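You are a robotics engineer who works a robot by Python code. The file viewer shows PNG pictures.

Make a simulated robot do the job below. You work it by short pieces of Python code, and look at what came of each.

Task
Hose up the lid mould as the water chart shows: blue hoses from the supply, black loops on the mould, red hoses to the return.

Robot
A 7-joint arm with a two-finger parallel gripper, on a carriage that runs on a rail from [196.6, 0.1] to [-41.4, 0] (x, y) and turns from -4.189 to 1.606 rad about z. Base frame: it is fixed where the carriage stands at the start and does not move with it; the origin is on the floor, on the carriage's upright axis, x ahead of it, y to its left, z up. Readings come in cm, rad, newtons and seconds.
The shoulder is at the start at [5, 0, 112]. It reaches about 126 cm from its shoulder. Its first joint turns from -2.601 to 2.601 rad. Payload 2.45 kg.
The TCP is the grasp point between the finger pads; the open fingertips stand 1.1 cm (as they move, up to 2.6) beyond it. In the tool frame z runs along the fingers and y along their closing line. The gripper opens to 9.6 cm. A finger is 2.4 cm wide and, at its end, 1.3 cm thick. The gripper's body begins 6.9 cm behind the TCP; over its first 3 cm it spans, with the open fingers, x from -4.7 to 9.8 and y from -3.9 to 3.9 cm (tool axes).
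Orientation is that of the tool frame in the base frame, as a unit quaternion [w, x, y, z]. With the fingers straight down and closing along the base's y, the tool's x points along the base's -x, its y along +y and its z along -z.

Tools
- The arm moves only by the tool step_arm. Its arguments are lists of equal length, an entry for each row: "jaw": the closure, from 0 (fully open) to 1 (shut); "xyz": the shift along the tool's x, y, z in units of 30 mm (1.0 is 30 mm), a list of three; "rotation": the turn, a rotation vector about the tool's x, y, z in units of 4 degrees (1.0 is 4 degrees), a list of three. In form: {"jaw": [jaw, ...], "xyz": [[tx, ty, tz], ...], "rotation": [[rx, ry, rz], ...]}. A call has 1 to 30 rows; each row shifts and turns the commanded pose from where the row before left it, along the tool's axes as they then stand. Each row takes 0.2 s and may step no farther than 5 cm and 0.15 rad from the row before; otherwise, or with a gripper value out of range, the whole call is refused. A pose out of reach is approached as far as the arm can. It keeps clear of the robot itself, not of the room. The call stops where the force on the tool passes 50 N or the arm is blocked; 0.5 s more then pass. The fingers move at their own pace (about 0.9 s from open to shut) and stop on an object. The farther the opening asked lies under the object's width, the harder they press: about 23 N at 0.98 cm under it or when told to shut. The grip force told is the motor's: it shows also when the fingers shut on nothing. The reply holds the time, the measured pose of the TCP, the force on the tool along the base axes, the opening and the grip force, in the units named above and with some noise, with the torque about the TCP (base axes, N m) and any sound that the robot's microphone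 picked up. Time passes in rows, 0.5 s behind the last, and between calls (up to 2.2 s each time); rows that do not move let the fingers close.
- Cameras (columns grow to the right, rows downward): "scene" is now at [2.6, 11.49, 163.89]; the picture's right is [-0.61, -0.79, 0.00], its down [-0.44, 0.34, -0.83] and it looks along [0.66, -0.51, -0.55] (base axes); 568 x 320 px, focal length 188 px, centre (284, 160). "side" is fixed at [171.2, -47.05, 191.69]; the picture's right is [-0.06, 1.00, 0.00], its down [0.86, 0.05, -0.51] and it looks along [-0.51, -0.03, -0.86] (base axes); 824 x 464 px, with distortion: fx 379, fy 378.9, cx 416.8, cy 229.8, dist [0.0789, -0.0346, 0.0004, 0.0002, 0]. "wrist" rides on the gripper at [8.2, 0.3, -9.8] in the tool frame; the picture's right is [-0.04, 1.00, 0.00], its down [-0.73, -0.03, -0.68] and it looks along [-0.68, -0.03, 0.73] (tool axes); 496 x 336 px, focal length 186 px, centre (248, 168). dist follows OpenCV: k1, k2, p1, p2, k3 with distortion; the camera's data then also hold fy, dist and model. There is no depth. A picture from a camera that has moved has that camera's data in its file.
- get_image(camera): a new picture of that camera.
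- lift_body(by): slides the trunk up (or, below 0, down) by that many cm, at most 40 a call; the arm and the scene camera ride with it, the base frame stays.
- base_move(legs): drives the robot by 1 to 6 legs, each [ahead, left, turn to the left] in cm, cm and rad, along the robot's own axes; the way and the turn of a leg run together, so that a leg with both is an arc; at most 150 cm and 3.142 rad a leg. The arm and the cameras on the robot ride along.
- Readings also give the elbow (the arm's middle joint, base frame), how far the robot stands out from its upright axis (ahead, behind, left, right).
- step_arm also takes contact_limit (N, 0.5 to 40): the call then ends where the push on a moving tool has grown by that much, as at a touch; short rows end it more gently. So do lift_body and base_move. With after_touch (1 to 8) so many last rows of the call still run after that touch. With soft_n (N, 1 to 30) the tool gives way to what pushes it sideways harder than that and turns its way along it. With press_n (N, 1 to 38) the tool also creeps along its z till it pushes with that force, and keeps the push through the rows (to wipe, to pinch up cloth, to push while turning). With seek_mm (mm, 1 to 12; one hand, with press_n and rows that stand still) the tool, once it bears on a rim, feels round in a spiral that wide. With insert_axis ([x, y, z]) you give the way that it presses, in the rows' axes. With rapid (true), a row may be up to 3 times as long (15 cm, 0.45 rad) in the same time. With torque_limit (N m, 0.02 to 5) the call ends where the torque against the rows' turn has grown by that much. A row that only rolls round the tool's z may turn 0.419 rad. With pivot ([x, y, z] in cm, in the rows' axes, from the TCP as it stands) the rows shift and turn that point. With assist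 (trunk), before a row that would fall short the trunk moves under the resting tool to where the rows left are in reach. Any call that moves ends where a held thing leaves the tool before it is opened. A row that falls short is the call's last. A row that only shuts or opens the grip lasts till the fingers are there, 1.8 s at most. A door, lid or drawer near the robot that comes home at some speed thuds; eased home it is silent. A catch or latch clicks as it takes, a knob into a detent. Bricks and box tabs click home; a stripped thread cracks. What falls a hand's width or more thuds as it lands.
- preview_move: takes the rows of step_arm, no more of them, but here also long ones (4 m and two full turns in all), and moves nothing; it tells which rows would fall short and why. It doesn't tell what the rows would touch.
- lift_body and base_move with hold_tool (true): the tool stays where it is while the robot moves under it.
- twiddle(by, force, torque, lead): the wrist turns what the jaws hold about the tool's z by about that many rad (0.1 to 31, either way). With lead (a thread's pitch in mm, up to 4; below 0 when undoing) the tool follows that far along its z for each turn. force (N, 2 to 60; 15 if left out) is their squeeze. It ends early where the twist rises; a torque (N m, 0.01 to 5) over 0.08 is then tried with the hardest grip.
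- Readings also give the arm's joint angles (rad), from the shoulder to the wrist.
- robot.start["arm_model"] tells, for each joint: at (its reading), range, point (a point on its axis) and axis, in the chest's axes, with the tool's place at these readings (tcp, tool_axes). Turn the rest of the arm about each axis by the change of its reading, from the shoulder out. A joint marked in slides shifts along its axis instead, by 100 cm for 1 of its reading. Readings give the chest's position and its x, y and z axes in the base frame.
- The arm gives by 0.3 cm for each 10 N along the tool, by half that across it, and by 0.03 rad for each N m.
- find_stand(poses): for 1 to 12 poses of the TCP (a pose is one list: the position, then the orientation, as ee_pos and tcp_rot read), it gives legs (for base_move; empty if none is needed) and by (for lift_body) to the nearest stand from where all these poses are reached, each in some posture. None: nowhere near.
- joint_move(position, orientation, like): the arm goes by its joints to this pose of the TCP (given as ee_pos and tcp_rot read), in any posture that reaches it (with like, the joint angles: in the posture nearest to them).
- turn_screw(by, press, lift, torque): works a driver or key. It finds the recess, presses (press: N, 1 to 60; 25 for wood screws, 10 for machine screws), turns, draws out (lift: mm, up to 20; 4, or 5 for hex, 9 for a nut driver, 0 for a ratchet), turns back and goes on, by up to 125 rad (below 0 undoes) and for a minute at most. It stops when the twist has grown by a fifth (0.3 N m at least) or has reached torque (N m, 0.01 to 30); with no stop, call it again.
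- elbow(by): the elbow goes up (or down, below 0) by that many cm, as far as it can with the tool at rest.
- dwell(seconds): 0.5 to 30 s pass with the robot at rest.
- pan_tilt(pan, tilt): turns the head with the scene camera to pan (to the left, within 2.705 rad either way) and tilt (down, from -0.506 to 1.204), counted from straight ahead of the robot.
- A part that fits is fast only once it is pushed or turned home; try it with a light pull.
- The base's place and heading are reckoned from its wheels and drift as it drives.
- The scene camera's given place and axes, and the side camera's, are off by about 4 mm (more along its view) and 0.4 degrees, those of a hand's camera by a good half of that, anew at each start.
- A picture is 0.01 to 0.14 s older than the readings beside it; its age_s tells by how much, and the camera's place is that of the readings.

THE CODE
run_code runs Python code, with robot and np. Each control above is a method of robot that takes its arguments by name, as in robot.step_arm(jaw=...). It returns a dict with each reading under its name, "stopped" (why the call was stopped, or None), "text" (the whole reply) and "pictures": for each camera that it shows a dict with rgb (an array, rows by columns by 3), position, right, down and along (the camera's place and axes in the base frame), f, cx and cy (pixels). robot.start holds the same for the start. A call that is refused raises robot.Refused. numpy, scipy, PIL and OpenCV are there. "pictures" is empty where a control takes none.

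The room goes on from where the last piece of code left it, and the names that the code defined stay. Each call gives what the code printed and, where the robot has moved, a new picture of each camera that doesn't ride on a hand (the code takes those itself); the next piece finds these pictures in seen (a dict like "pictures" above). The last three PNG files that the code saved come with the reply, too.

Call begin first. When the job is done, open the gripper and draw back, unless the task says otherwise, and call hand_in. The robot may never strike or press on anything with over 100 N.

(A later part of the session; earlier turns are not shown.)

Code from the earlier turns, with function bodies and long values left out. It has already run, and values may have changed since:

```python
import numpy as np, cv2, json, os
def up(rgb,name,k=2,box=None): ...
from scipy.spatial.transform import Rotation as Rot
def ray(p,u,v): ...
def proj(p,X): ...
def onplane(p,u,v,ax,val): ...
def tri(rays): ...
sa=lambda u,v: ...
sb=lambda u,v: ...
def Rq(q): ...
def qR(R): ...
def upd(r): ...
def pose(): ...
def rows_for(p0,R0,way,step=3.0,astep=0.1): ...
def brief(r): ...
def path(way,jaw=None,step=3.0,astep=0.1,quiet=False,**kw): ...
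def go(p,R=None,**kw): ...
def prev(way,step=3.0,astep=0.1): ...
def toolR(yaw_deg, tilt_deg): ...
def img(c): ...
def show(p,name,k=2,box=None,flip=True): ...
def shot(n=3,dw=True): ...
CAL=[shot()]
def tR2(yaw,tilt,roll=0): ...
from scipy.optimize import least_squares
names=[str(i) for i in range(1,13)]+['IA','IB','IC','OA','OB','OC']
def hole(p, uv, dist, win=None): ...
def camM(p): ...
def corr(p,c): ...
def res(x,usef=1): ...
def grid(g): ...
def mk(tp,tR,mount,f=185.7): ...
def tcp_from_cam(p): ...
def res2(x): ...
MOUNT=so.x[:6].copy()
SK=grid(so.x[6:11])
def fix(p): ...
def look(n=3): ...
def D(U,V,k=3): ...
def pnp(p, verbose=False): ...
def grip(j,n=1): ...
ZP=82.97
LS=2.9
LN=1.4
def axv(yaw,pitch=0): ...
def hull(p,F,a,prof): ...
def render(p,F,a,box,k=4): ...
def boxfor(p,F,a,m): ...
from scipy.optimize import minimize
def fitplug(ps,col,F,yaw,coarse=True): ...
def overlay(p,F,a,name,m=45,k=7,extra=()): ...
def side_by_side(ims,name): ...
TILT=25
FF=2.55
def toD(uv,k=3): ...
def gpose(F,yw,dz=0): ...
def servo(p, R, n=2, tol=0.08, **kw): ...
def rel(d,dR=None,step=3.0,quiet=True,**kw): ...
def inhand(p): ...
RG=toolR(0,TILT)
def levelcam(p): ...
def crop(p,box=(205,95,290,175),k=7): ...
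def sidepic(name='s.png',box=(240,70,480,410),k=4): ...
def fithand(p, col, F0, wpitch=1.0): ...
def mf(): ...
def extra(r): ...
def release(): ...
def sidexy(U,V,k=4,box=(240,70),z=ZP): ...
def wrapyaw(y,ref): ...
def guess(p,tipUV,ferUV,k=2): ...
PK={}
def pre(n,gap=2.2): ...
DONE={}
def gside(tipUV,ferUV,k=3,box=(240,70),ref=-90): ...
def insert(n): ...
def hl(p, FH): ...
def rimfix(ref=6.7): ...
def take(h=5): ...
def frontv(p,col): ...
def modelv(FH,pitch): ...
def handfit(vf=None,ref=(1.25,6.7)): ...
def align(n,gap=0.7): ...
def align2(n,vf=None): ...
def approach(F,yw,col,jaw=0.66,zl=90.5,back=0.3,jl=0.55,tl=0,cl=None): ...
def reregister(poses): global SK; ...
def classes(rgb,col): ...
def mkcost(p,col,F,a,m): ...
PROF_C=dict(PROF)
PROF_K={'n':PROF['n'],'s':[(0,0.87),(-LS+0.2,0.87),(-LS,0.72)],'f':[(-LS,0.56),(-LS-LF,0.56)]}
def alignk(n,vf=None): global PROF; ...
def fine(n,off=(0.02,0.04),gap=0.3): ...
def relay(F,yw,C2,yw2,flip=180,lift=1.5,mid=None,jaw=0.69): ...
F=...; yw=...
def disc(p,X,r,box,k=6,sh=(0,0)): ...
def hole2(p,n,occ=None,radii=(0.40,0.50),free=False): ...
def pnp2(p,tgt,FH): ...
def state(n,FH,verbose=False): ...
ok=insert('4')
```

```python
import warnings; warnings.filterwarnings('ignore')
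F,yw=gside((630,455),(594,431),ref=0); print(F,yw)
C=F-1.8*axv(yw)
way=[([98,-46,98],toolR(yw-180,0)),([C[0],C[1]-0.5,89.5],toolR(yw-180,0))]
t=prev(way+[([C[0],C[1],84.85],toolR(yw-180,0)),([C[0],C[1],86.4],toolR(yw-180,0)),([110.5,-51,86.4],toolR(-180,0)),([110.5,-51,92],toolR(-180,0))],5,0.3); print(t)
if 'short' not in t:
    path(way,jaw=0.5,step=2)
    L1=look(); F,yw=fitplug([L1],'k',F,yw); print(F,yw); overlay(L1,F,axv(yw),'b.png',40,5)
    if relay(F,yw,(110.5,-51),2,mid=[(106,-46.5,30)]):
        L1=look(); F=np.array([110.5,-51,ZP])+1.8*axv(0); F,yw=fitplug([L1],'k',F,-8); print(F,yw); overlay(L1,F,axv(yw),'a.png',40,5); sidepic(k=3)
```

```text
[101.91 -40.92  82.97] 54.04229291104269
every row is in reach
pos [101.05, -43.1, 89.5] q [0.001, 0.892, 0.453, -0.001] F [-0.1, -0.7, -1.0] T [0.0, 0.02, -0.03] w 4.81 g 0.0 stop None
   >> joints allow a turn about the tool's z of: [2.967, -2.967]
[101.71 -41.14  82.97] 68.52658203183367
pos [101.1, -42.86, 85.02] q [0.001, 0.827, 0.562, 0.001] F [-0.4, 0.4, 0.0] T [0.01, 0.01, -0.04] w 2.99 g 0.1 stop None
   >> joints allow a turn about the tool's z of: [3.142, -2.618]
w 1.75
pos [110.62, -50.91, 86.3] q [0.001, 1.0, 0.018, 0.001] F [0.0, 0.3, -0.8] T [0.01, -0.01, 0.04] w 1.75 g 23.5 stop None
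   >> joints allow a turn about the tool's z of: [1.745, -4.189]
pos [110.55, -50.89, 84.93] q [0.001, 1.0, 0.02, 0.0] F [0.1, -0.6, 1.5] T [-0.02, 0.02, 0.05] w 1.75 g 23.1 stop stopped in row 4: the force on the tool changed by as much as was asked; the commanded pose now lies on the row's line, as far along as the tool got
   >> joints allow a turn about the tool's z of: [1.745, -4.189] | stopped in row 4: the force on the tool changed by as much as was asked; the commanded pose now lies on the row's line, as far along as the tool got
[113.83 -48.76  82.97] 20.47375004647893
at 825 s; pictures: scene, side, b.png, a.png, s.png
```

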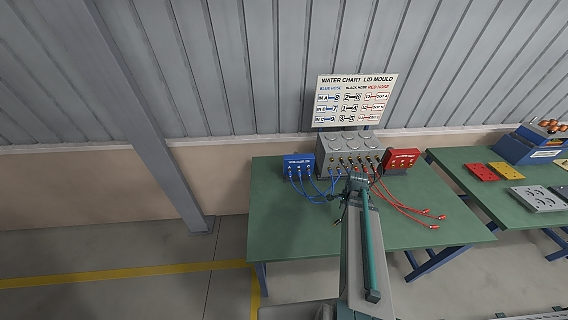

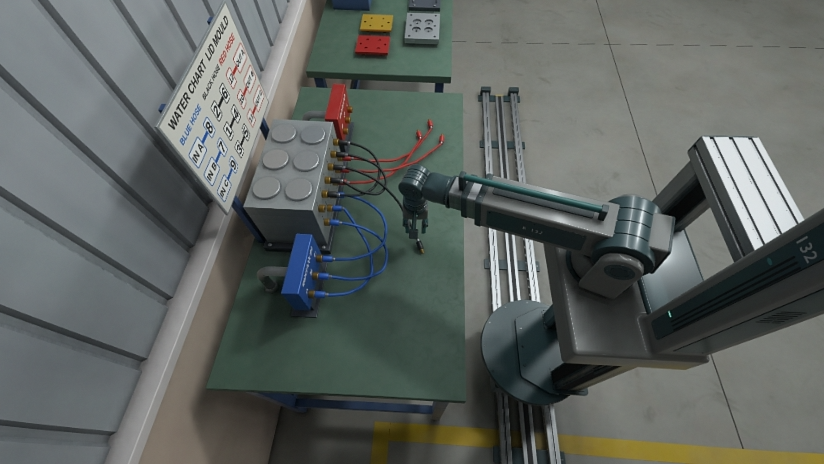

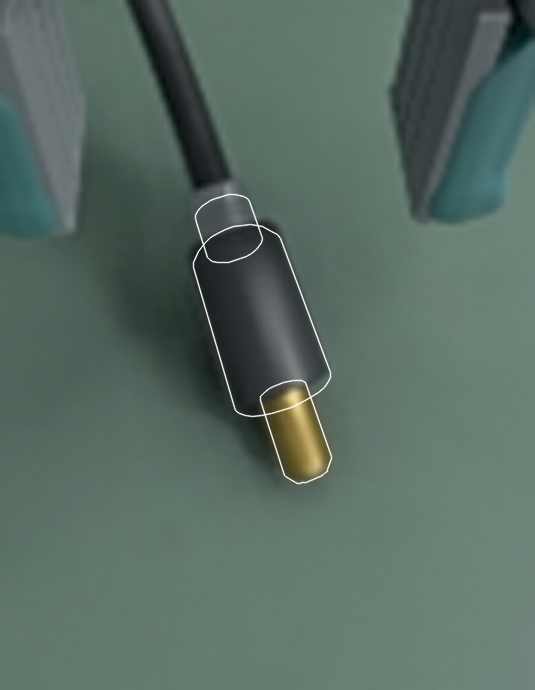

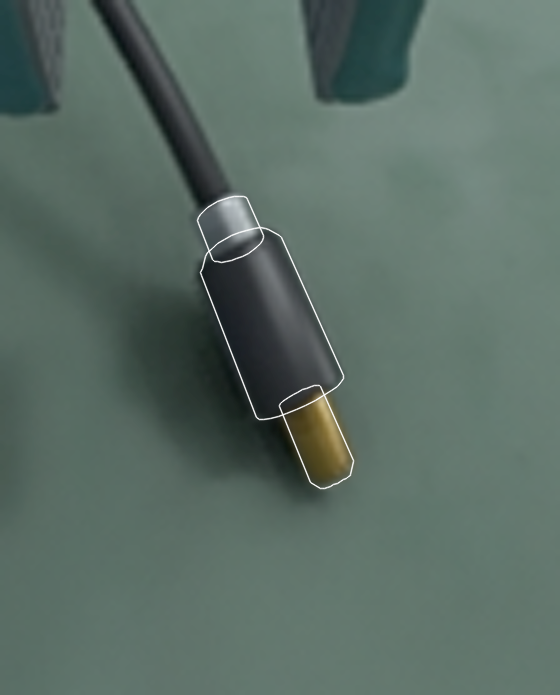

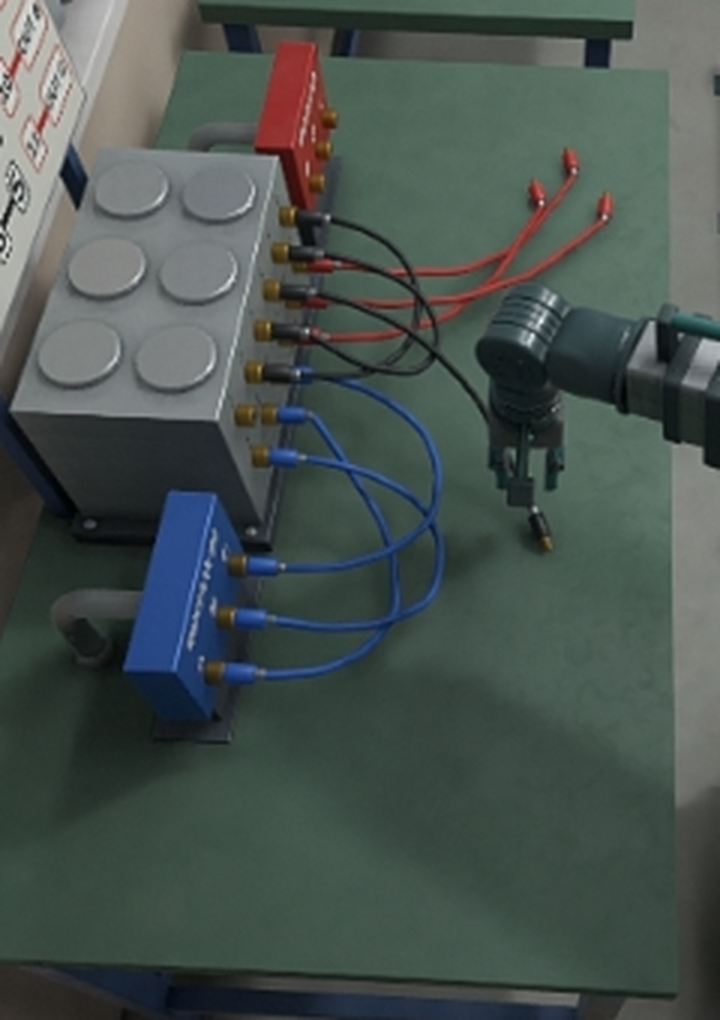

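```python
def fit5(ps,col,F,yw,pt=0,m=14):
    x=np.array([F[0],F[1],F[2],yw/20,pt/20])
    for it in range(2):
        cs=[mkcost(p,col,x[:3],axv(x[3]*20,x[4]*20),m) for p in ps]
        f=lambda x:sum(c(x[:3],axv(x[3]*20,x[4]*20)) for c in cs)
        for st in(0.35,0.1):
            x=minimize(f,x,method='Nelder-Mead',options=dict(initial_simplex=np.vstack([x,x+np.eye(5)*st]),xatol=0.005,fatol=0.05)).x
    return x[:3],x[3]*20,x[4]*20
La=L1
path([([111,-53,97],toolR(-170,0)),([111,-53,97],toolR(-90,0)),([111,-52.5,90],toolR(-80,10))],jaw=0.1,quiet=True)
Lb=look(); show(Lb,'b.png',2)
F5,yw5,pt5=fit5([La,Lb],'k',F,yw,-8); print(F5,yw5,pt5)
side_by_side([overlay(L,F5,axv(yw5,pt5),None,25,6) for L in(La,Lb)],'a.png')
```

```text
[113.83 -48.79  83.08] 26.76237377429632 -23.005678276928258
at 830 s; pictures: scene, side, b.png, a.png
```

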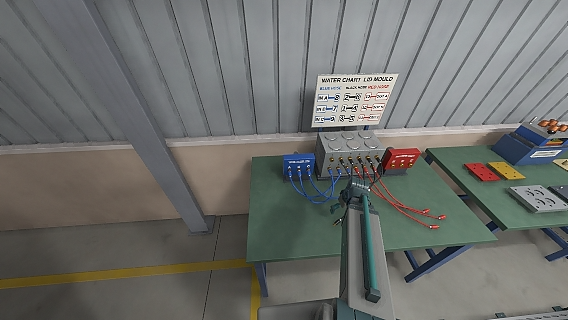

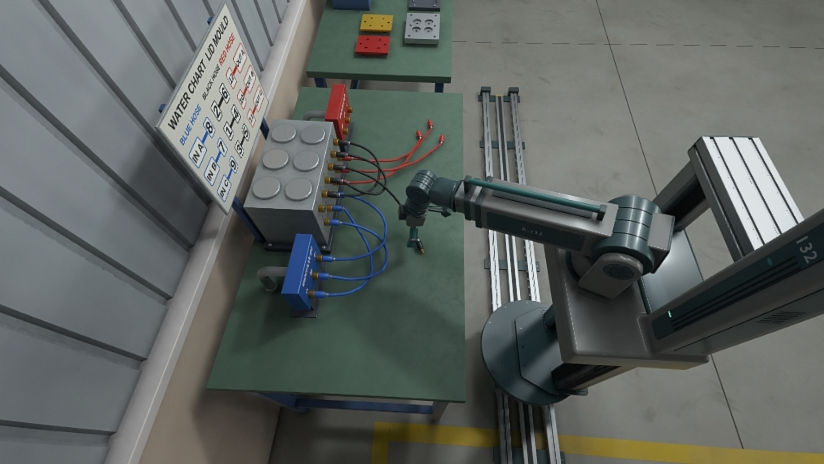

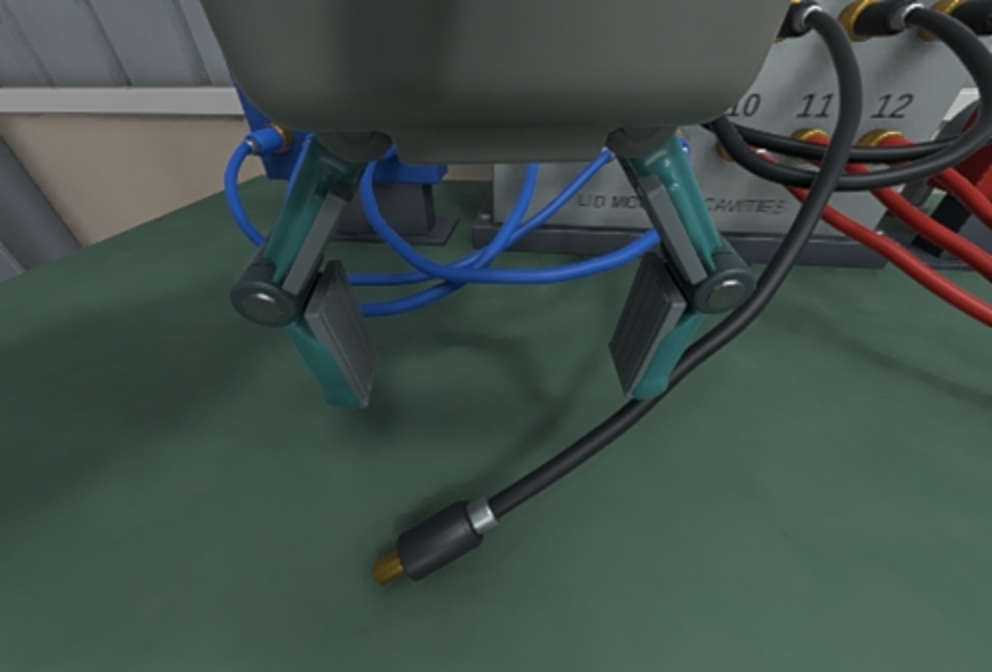

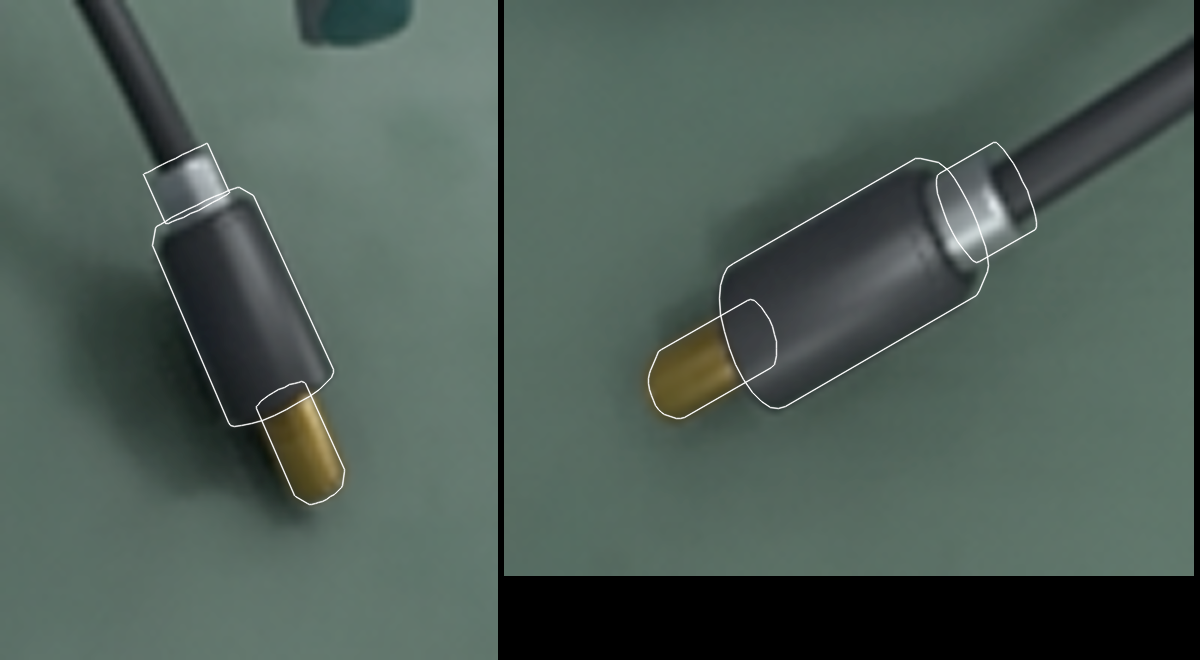

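```python
def gpose5(F,yw,pt,dz=0):
    R=toolR(yw,TILT+pt); Rl=R*RG.inv()
    return F-Rl.apply([FF,0,-2.08])+[0,0,dz],R
print(gpose5(F5,yw5,pt5)[0])
path([([111,-52.5,98],toolR(-80,5)),([111.5,-51,97],toolR(0,2)),gpose5(F5,yw5,pt5,9),gpose5(F5,yw5,pt5,4.5)],jaw=0.5,quiet=True)
Lc=look()
F5,yw5,pt5=fit5([La,Lb,Lc],'k',F5,yw5,pt5,10); print(F5,yw5,pt5)
grip(0.62)
gp,gR=gpose5(F5,yw5,pt5)
r=rel(gp+[0,0,1]-Lc['tp'],gR*Lc['tR'].inv(),step=0.8,contact_limit=3)
L=look(1); r=rel(gp-L['tp'],gR*L['tR'].inv(),step=0.4,contact_limit=3,quiet=False)
L3=look(); Rl=L3['tR']*RG.inv(); PK['FH']=Rl.inv().apply(F5-L3['tp']); PK['col']='k'; PK['pitch']=0; print(PK['FH'])
side_by_side([overlay(L,F5,axv(yw5,pt5),None,22,5) for L in(La,Lb,Lc,L3)],'a.png')
```

```text
[112.46 -49.48  85.99]
[113.81 -48.81  83.01] 26.285688038305153 -25.17635862058354
pos [112.55, -49.43, 86.01] q [-0.001, -0.227, 0.974, -0.002] F [-0.6, 0.0, 0.1] T [0.0, -0.01, 0.03] w 3.66 g 0.1 stop None
   >> joints allow a turn about the tool's z of: [5.236, -0.524]
[ 2.66  0.01 -2.07]
at 840 s; pictures: scene, side, a.png
```

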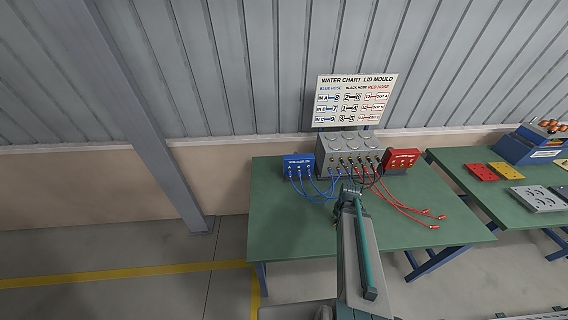

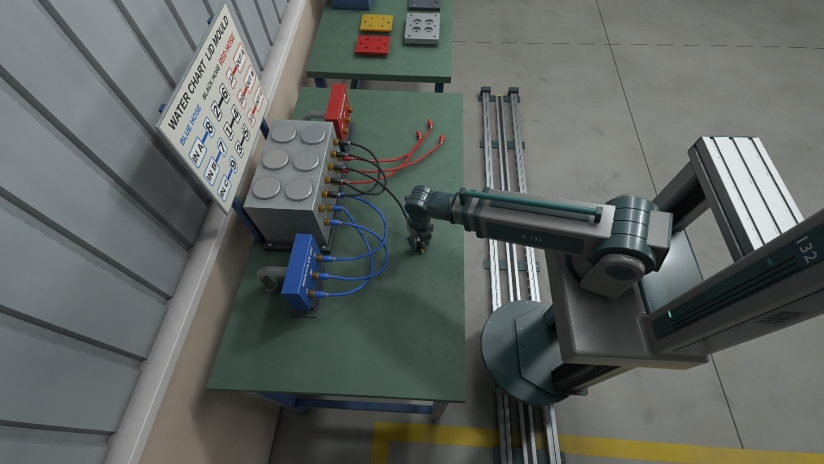

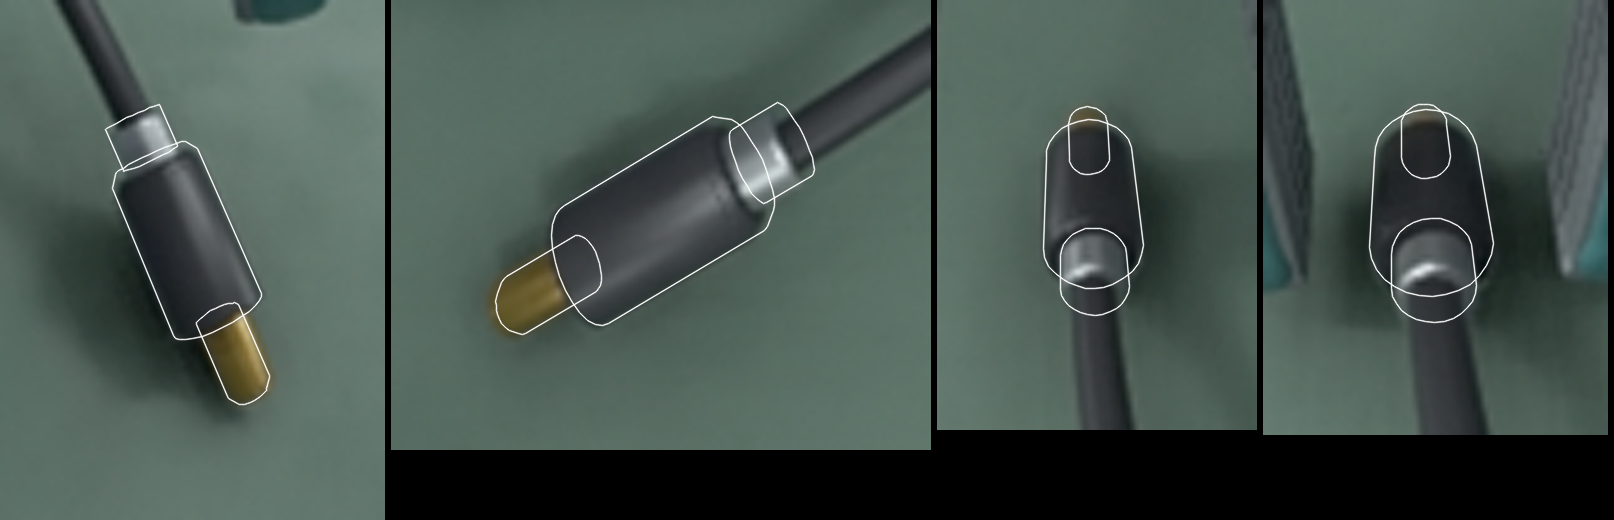

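```python
rel([0,0,-0.15],step=0.2,contact_limit=3)
PK['FH']=np.array([2.58,0,-2.1])
if take(5):
    path([([111.5,-56,101],toolR(-15,18)),([111,-65,104],toolR(-60,25)),([110.6,-70,103],toolR(-88,25)),pre('1')],step=2,astep=0.08)
    print(alignk('1'),PK['ob']); sidepic(k=3)
```

```text
width 1.74 23.5
FH [ 2.58  0.   -2.11] w 1.74
pos [110.78, -71.12, 101.76] q [0.155, 0.689, 0.691, -0.153] F [0.5, 0.3, -1.0] T [-0.01, -0.04, 0.06] w 1.8 g 22.9 stop None
   >> joints allow a turn about the tool's z of: [3.316, -2.618]
rim 6.9 160 dz -0.015
aligned 1 2 [ 0.03  0.67 -0.02] [ 0.16 -0.34]
True ['1']
at 854 s; pictures: scene, side, b.png, c.png, s.png
```

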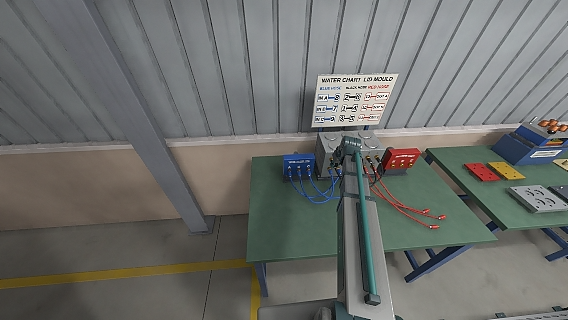

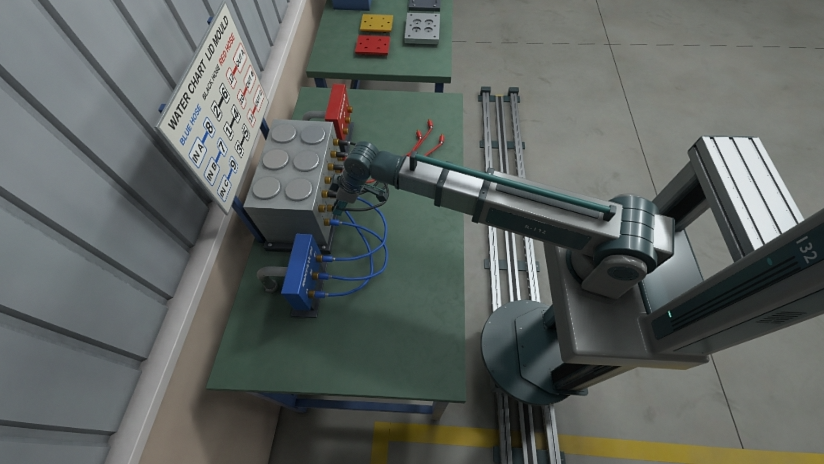

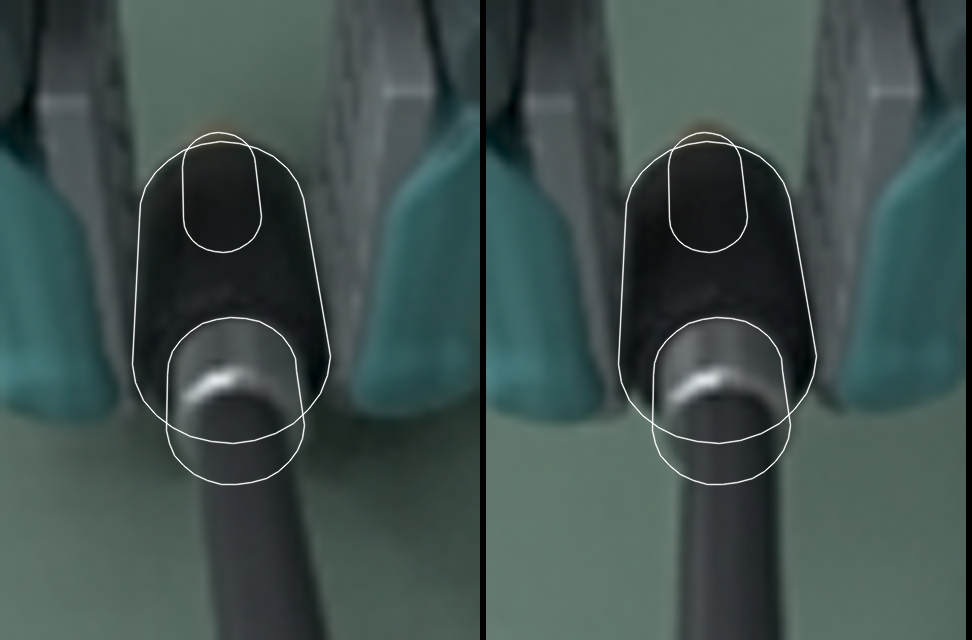

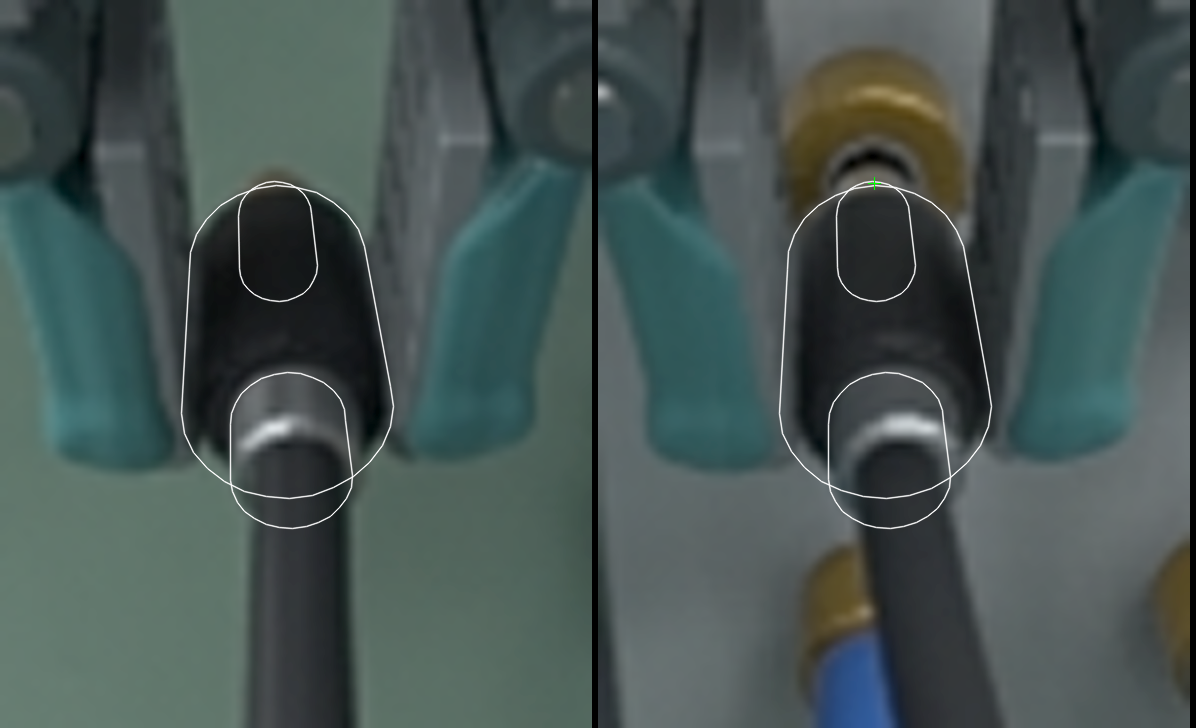

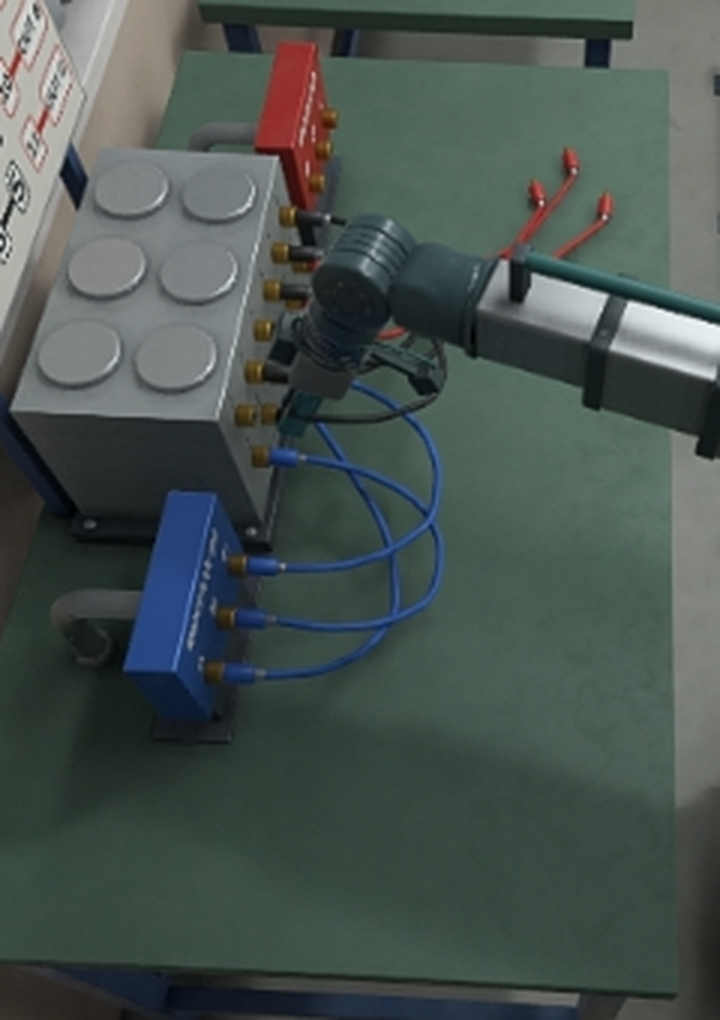

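```python
PROF=PROF_C; vf=modelv(PK['FH'],0)[0]-0.1+0.25; PROF=PROF_K
rel([0,0.6,0],step=0.4)
print(alignk('1',vf),PK['ob'])
fine('1',off=(0.04,0.04),gap=0.55); print(PK['ob'])
ok=insert('1'); print(ok)
if ok:
    release(); Z=look(); show(Z,'a.png',2)
    path([([95,-58,112],toolR(-110,10)),([68,-50,104],toolR(-170,0))],jaw=0.1,quiet=True)
    Z=look(); show(Z,'b.png',2.5); sidepic(k=3)
```

```text
front v 160.42 rim v 130.16 bright 156 -> z -1.98 pitch 2.6
aligned 1 1 [-0.    0.66 -0.  ] [0.2  0.04]
True ['1']
fine 0 [-0.    0.66 -0.  ]
['1']
entered [ 0.02 -0.51  0.06] [-1.06  4.13 -0.44]
  push [ 0.06  3.98 -0.97] 
  push [-0.26  8.06 -0.83] 
  push [-0.82 11.79 -1.09] 
  push [-1.02 14.07  0.45] 
  push [-0.19 13.48  0.22] 
  push [-0.9  11.72 -1.26] heard: snap
snap True depth [ 0.05 -1.42 -0.02]
pull [-0.22 -6.7   0.51] depth [-0.05 -1.52  0.06]
True
at 883 s; pictures: scene, side, a.png, b.png, s.png
```

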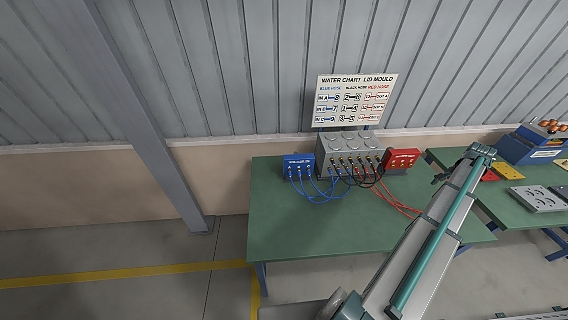

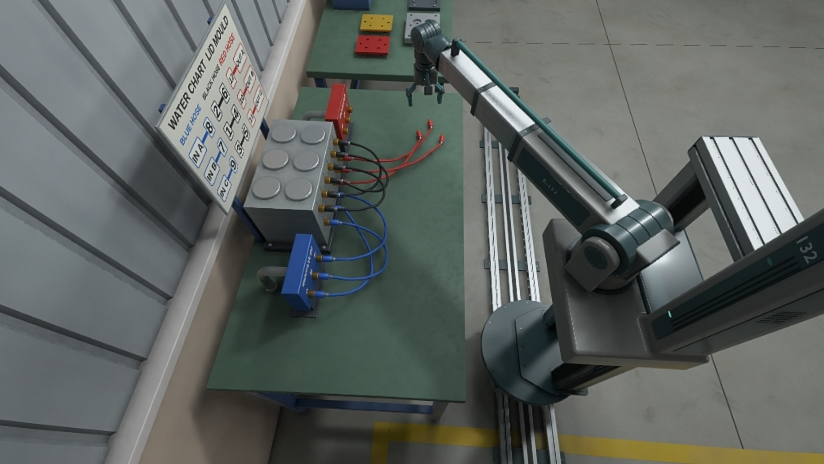

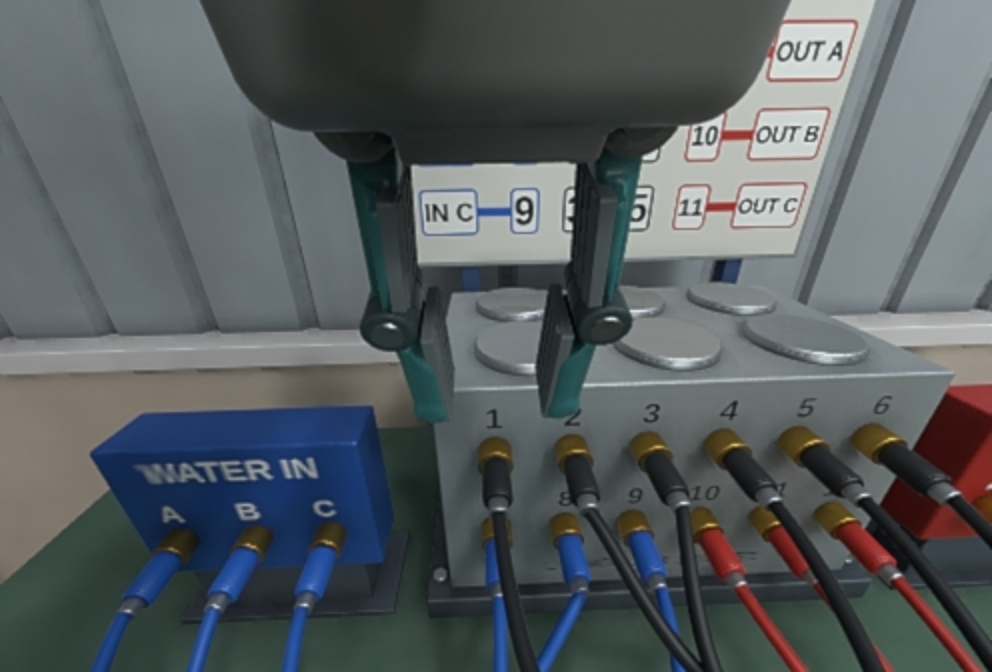

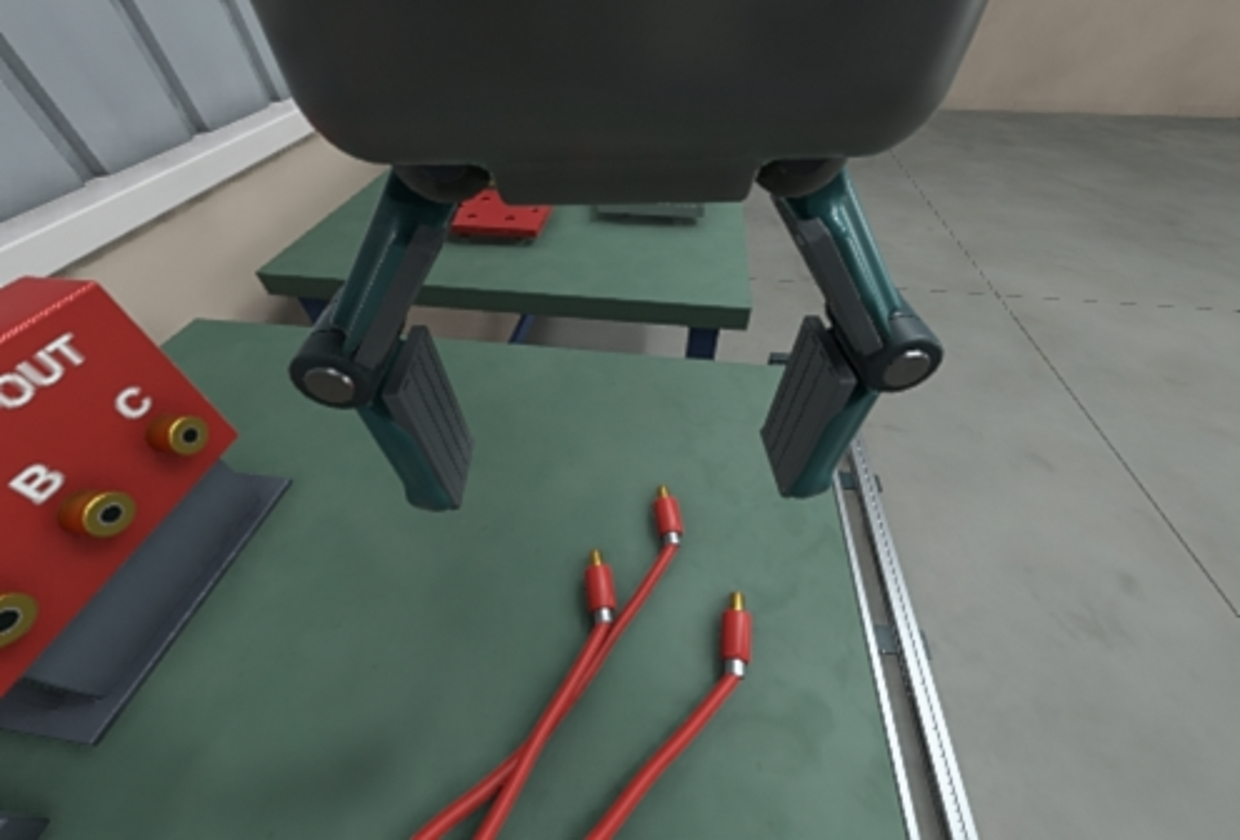

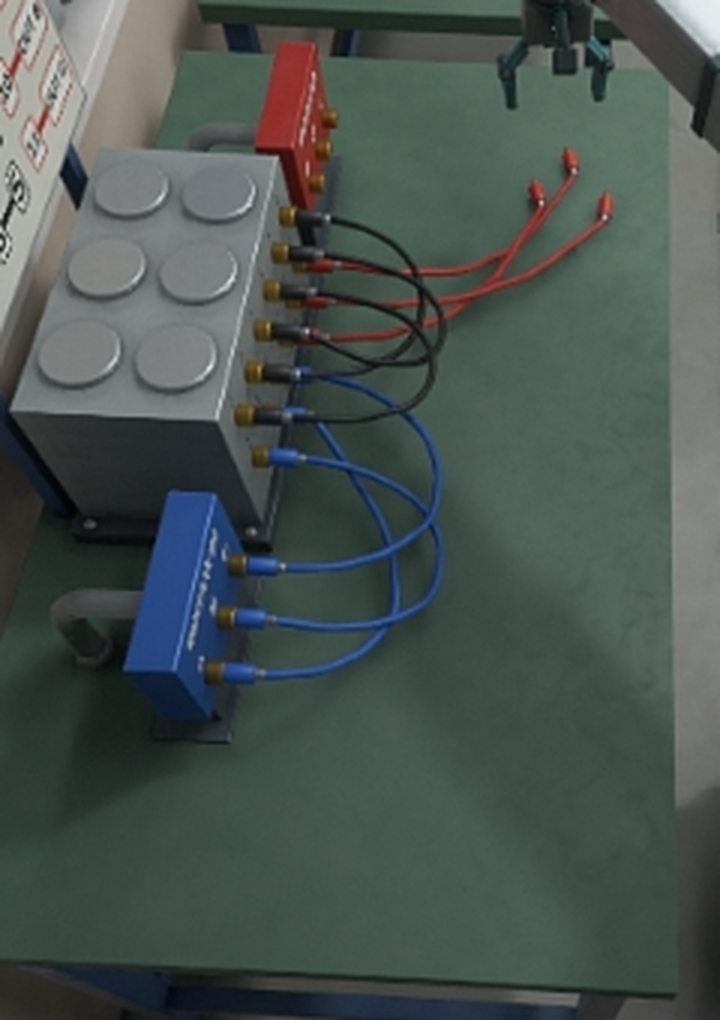

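```python
PROF=PROF_C
Fa,ya=guess(Z,(662,486),(671,539),2.5); Fa,ya=fitplug([Z],'r',Fa,ya,False)
Fb,yb=guess(Z,(596,549),(603,616),2.5); Fb,yb=fitplug([Z],'r',Fb,yb,False)
Fc,yc=guess(Z,(738,592),(736,667),2.5); Fc,yc=fitplug([Z],'r',Fc,yc,False)
for n,F_,y_ in(('A',Fa,ya),('B',Fb,yb),('C',Fc,yc)):
    fer=F_-3.7*axv(y_); print(n,F_,y_,{k:round(float(np.linalg.norm(fer-(SK[k]+[0,3.7,0]))),1) for k in('10','11','12')})
C=Fa-1.8*axv(ya)
path([([C[0],C[1],96],toolR(ya,0)),([C[0],C[1],90.5],toolR(ya,0))],jaw=0.55,quiet=True)
L1=look(); Fa,ya=fitplug([L1],'r',Fa,ya); print(Fa,ya); overlay(L1,Fa,axv(ya),'a.png',30,5)
C=Fa-1.8*axv(ya)
relay(Fa,ya,(C[0]+2.3,C[1]+3.8),ya,flip=0,lift=0.4)
go([68,-50,100],toolR(-175,0),jaw=0.1,quiet=True)
Z=look(); show(Z,'b.png',2.5); sidepic(k=3)
```

```text
A [ 56.17 -48.44  82.97] -166.45752829162836 {'10': 44.8, '11': 40.8, '12': 37.1}
B [ 62.18 -52.59  82.97] -163.52292264232096 {'10': 37.8, '11': 33.9, '12': 30.5}
C [ 63.94 -43.35  82.97] -183.35547541403253 {'10': 41.7, '11': 38.5, '12': 35.7}
[ 56.19 -48.41  82.97] -166.93711906510902
pos [58.11, -47.77, 84.79] q [-0.002, 0.994, 0.113, -0.001] F [0.2, 0.4, 0.7] T [0.0, -0.02, -0.01] w 2.99 g 0.0 stop None
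   >> joints allow a turn about the tool's z of: [2.618, -3.316]
w 1.73
pos [60.13, -44.28, 85.19] q [-0.002, 0.994, 0.114, -0.001] F [-0.5, -0.2, -0.3] T [-0.02, 0.05, -0.03] w 1.73 g 23.0 stop None
   >> joints allow a turn about the tool's z of: [2.618, -3.316]
at 900 s; pictures: scene, side, a.png, b.png, s.png
```

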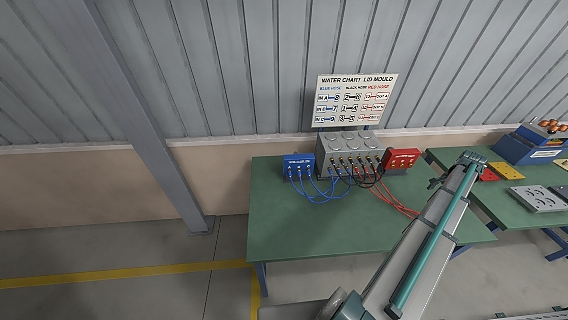

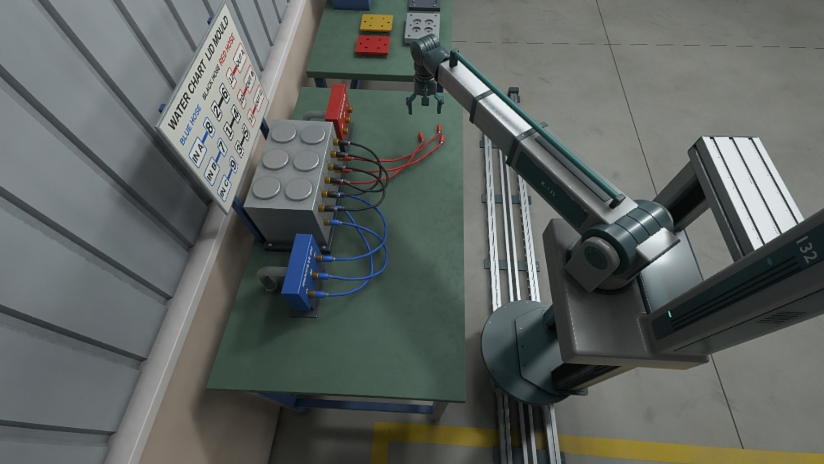

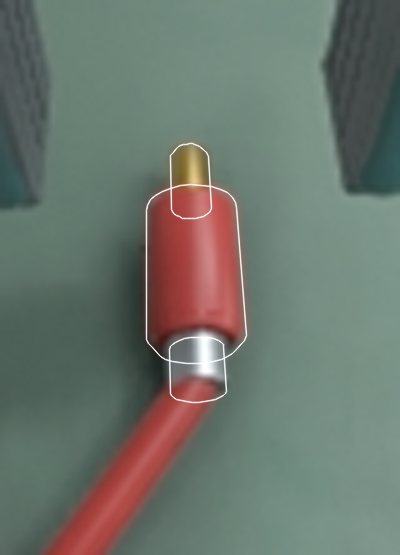

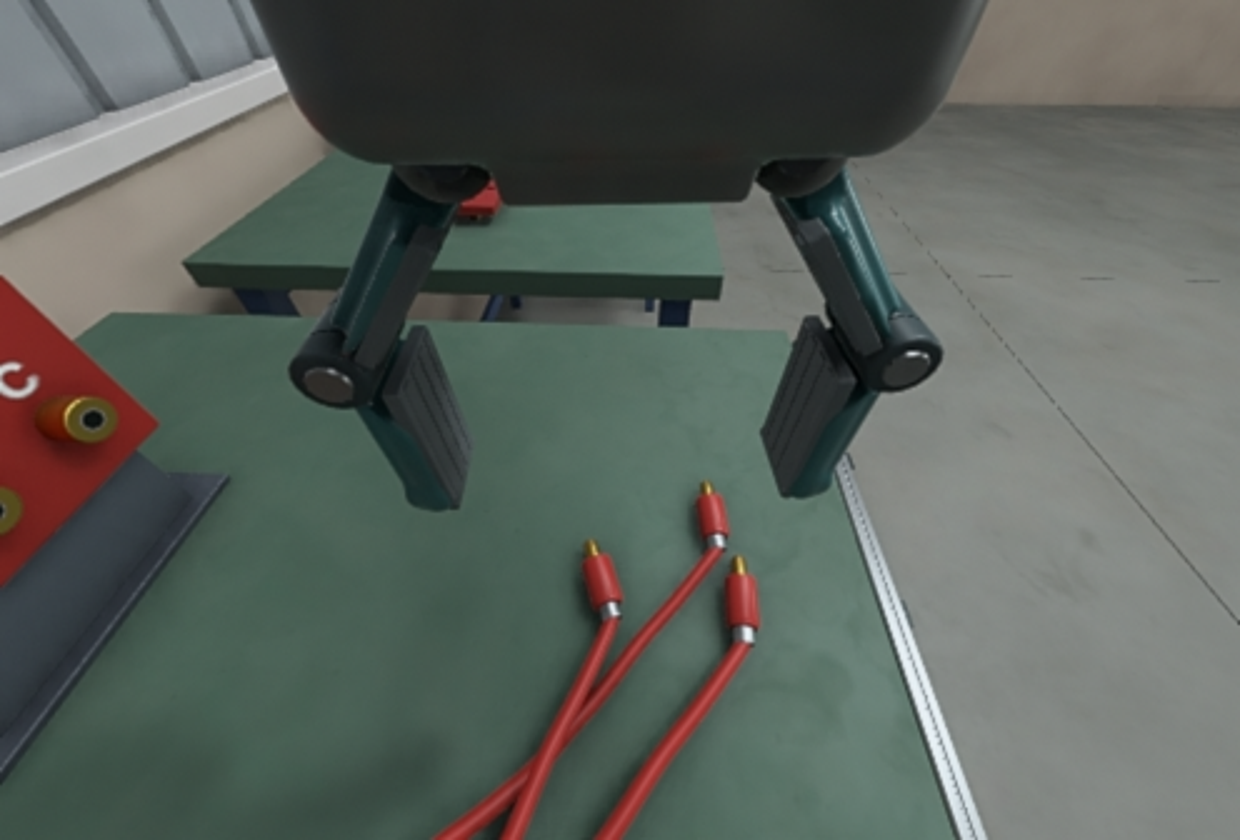

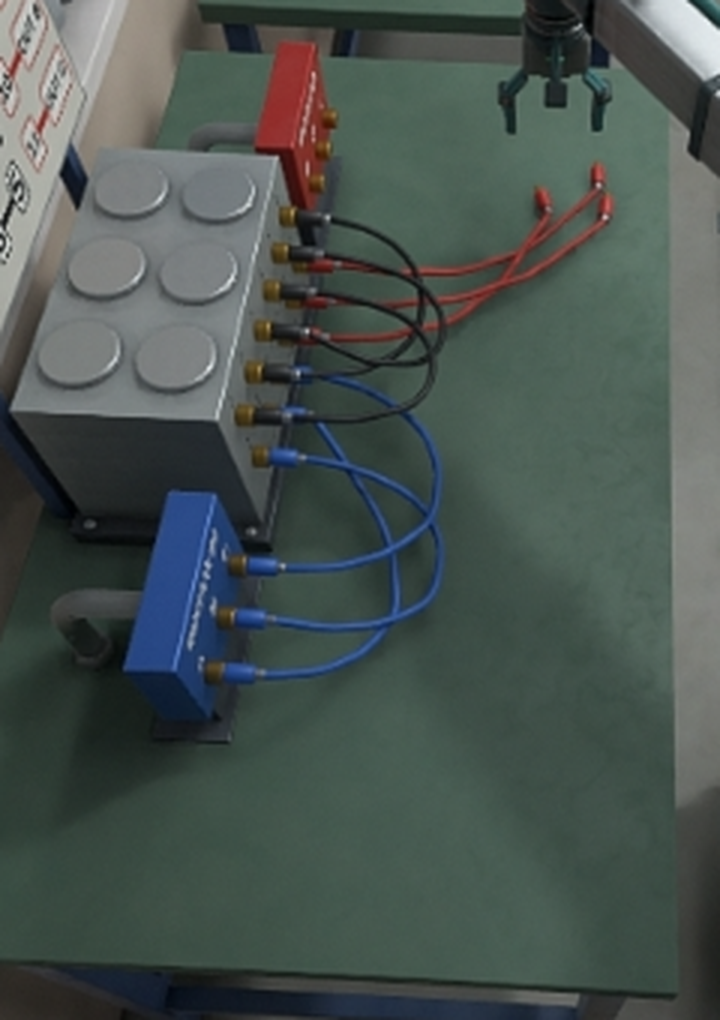

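```python
Fb,yb=guess(Z,(590,540),(611,610),2.5); Fb,yb=fitplug([Z],'r',Fb,yb,False); print(Fb,yb)
go([Fb[0],Fb[1],96],toolR(yb,0),jaw=0.55,quiet=True)
ok=approach(Fb,yb,'r',jaw=0.7); print(ok)
if ok and take(4):
    path([([66,-59,92],toolR(-140,25)),([66.6,-68,94.5],toolR(-100,25)),pre('OB')],step=2,astep=0.08)
    print(align2('OB'),PK['ob']); sidepic(k=3)
```

```text
[ 63.23 -51.77  82.97] -159.5788037625904
L1 [ 63.26 -51.77  82.97] -159.87462289207951
L2 [ 63.05 -51.74  82.97] -160.5352528791569
both [ 63.2  -51.77  82.97] -159.25566786142124
at grasp [ 65.46 -50.87  85.08] FH [ 2.45  0.05 -2.09] FH3 [ 2.24  0.03 -2.09] -159.96361048950794 force [-0.3, -0.5, -0.6] None
True
width 1.8 23.2
FH [ 2.45  0.   -2.11] w 1.8
pos [66.6, -71.21, 94.24] q [0.154, 0.689, 0.691, -0.155] F [-0.8, 1.4, -0.7] T [0.03, 0.01, -0.01] w 1.8 g 23.5 stop None
   >> joints allow a turn about the tool's z of: [3.84, -2.094]
front v 157.23 rim v 127.86 bright 168 -> z -2.23 pitch 0.0
aligned OB 1 [-0.04  0.72  0.01] [0.12 0.15]
True ['OA', 'OC', 'OB']
at 919 s; pictures: scene, side, b.png, c.png, s.png
```

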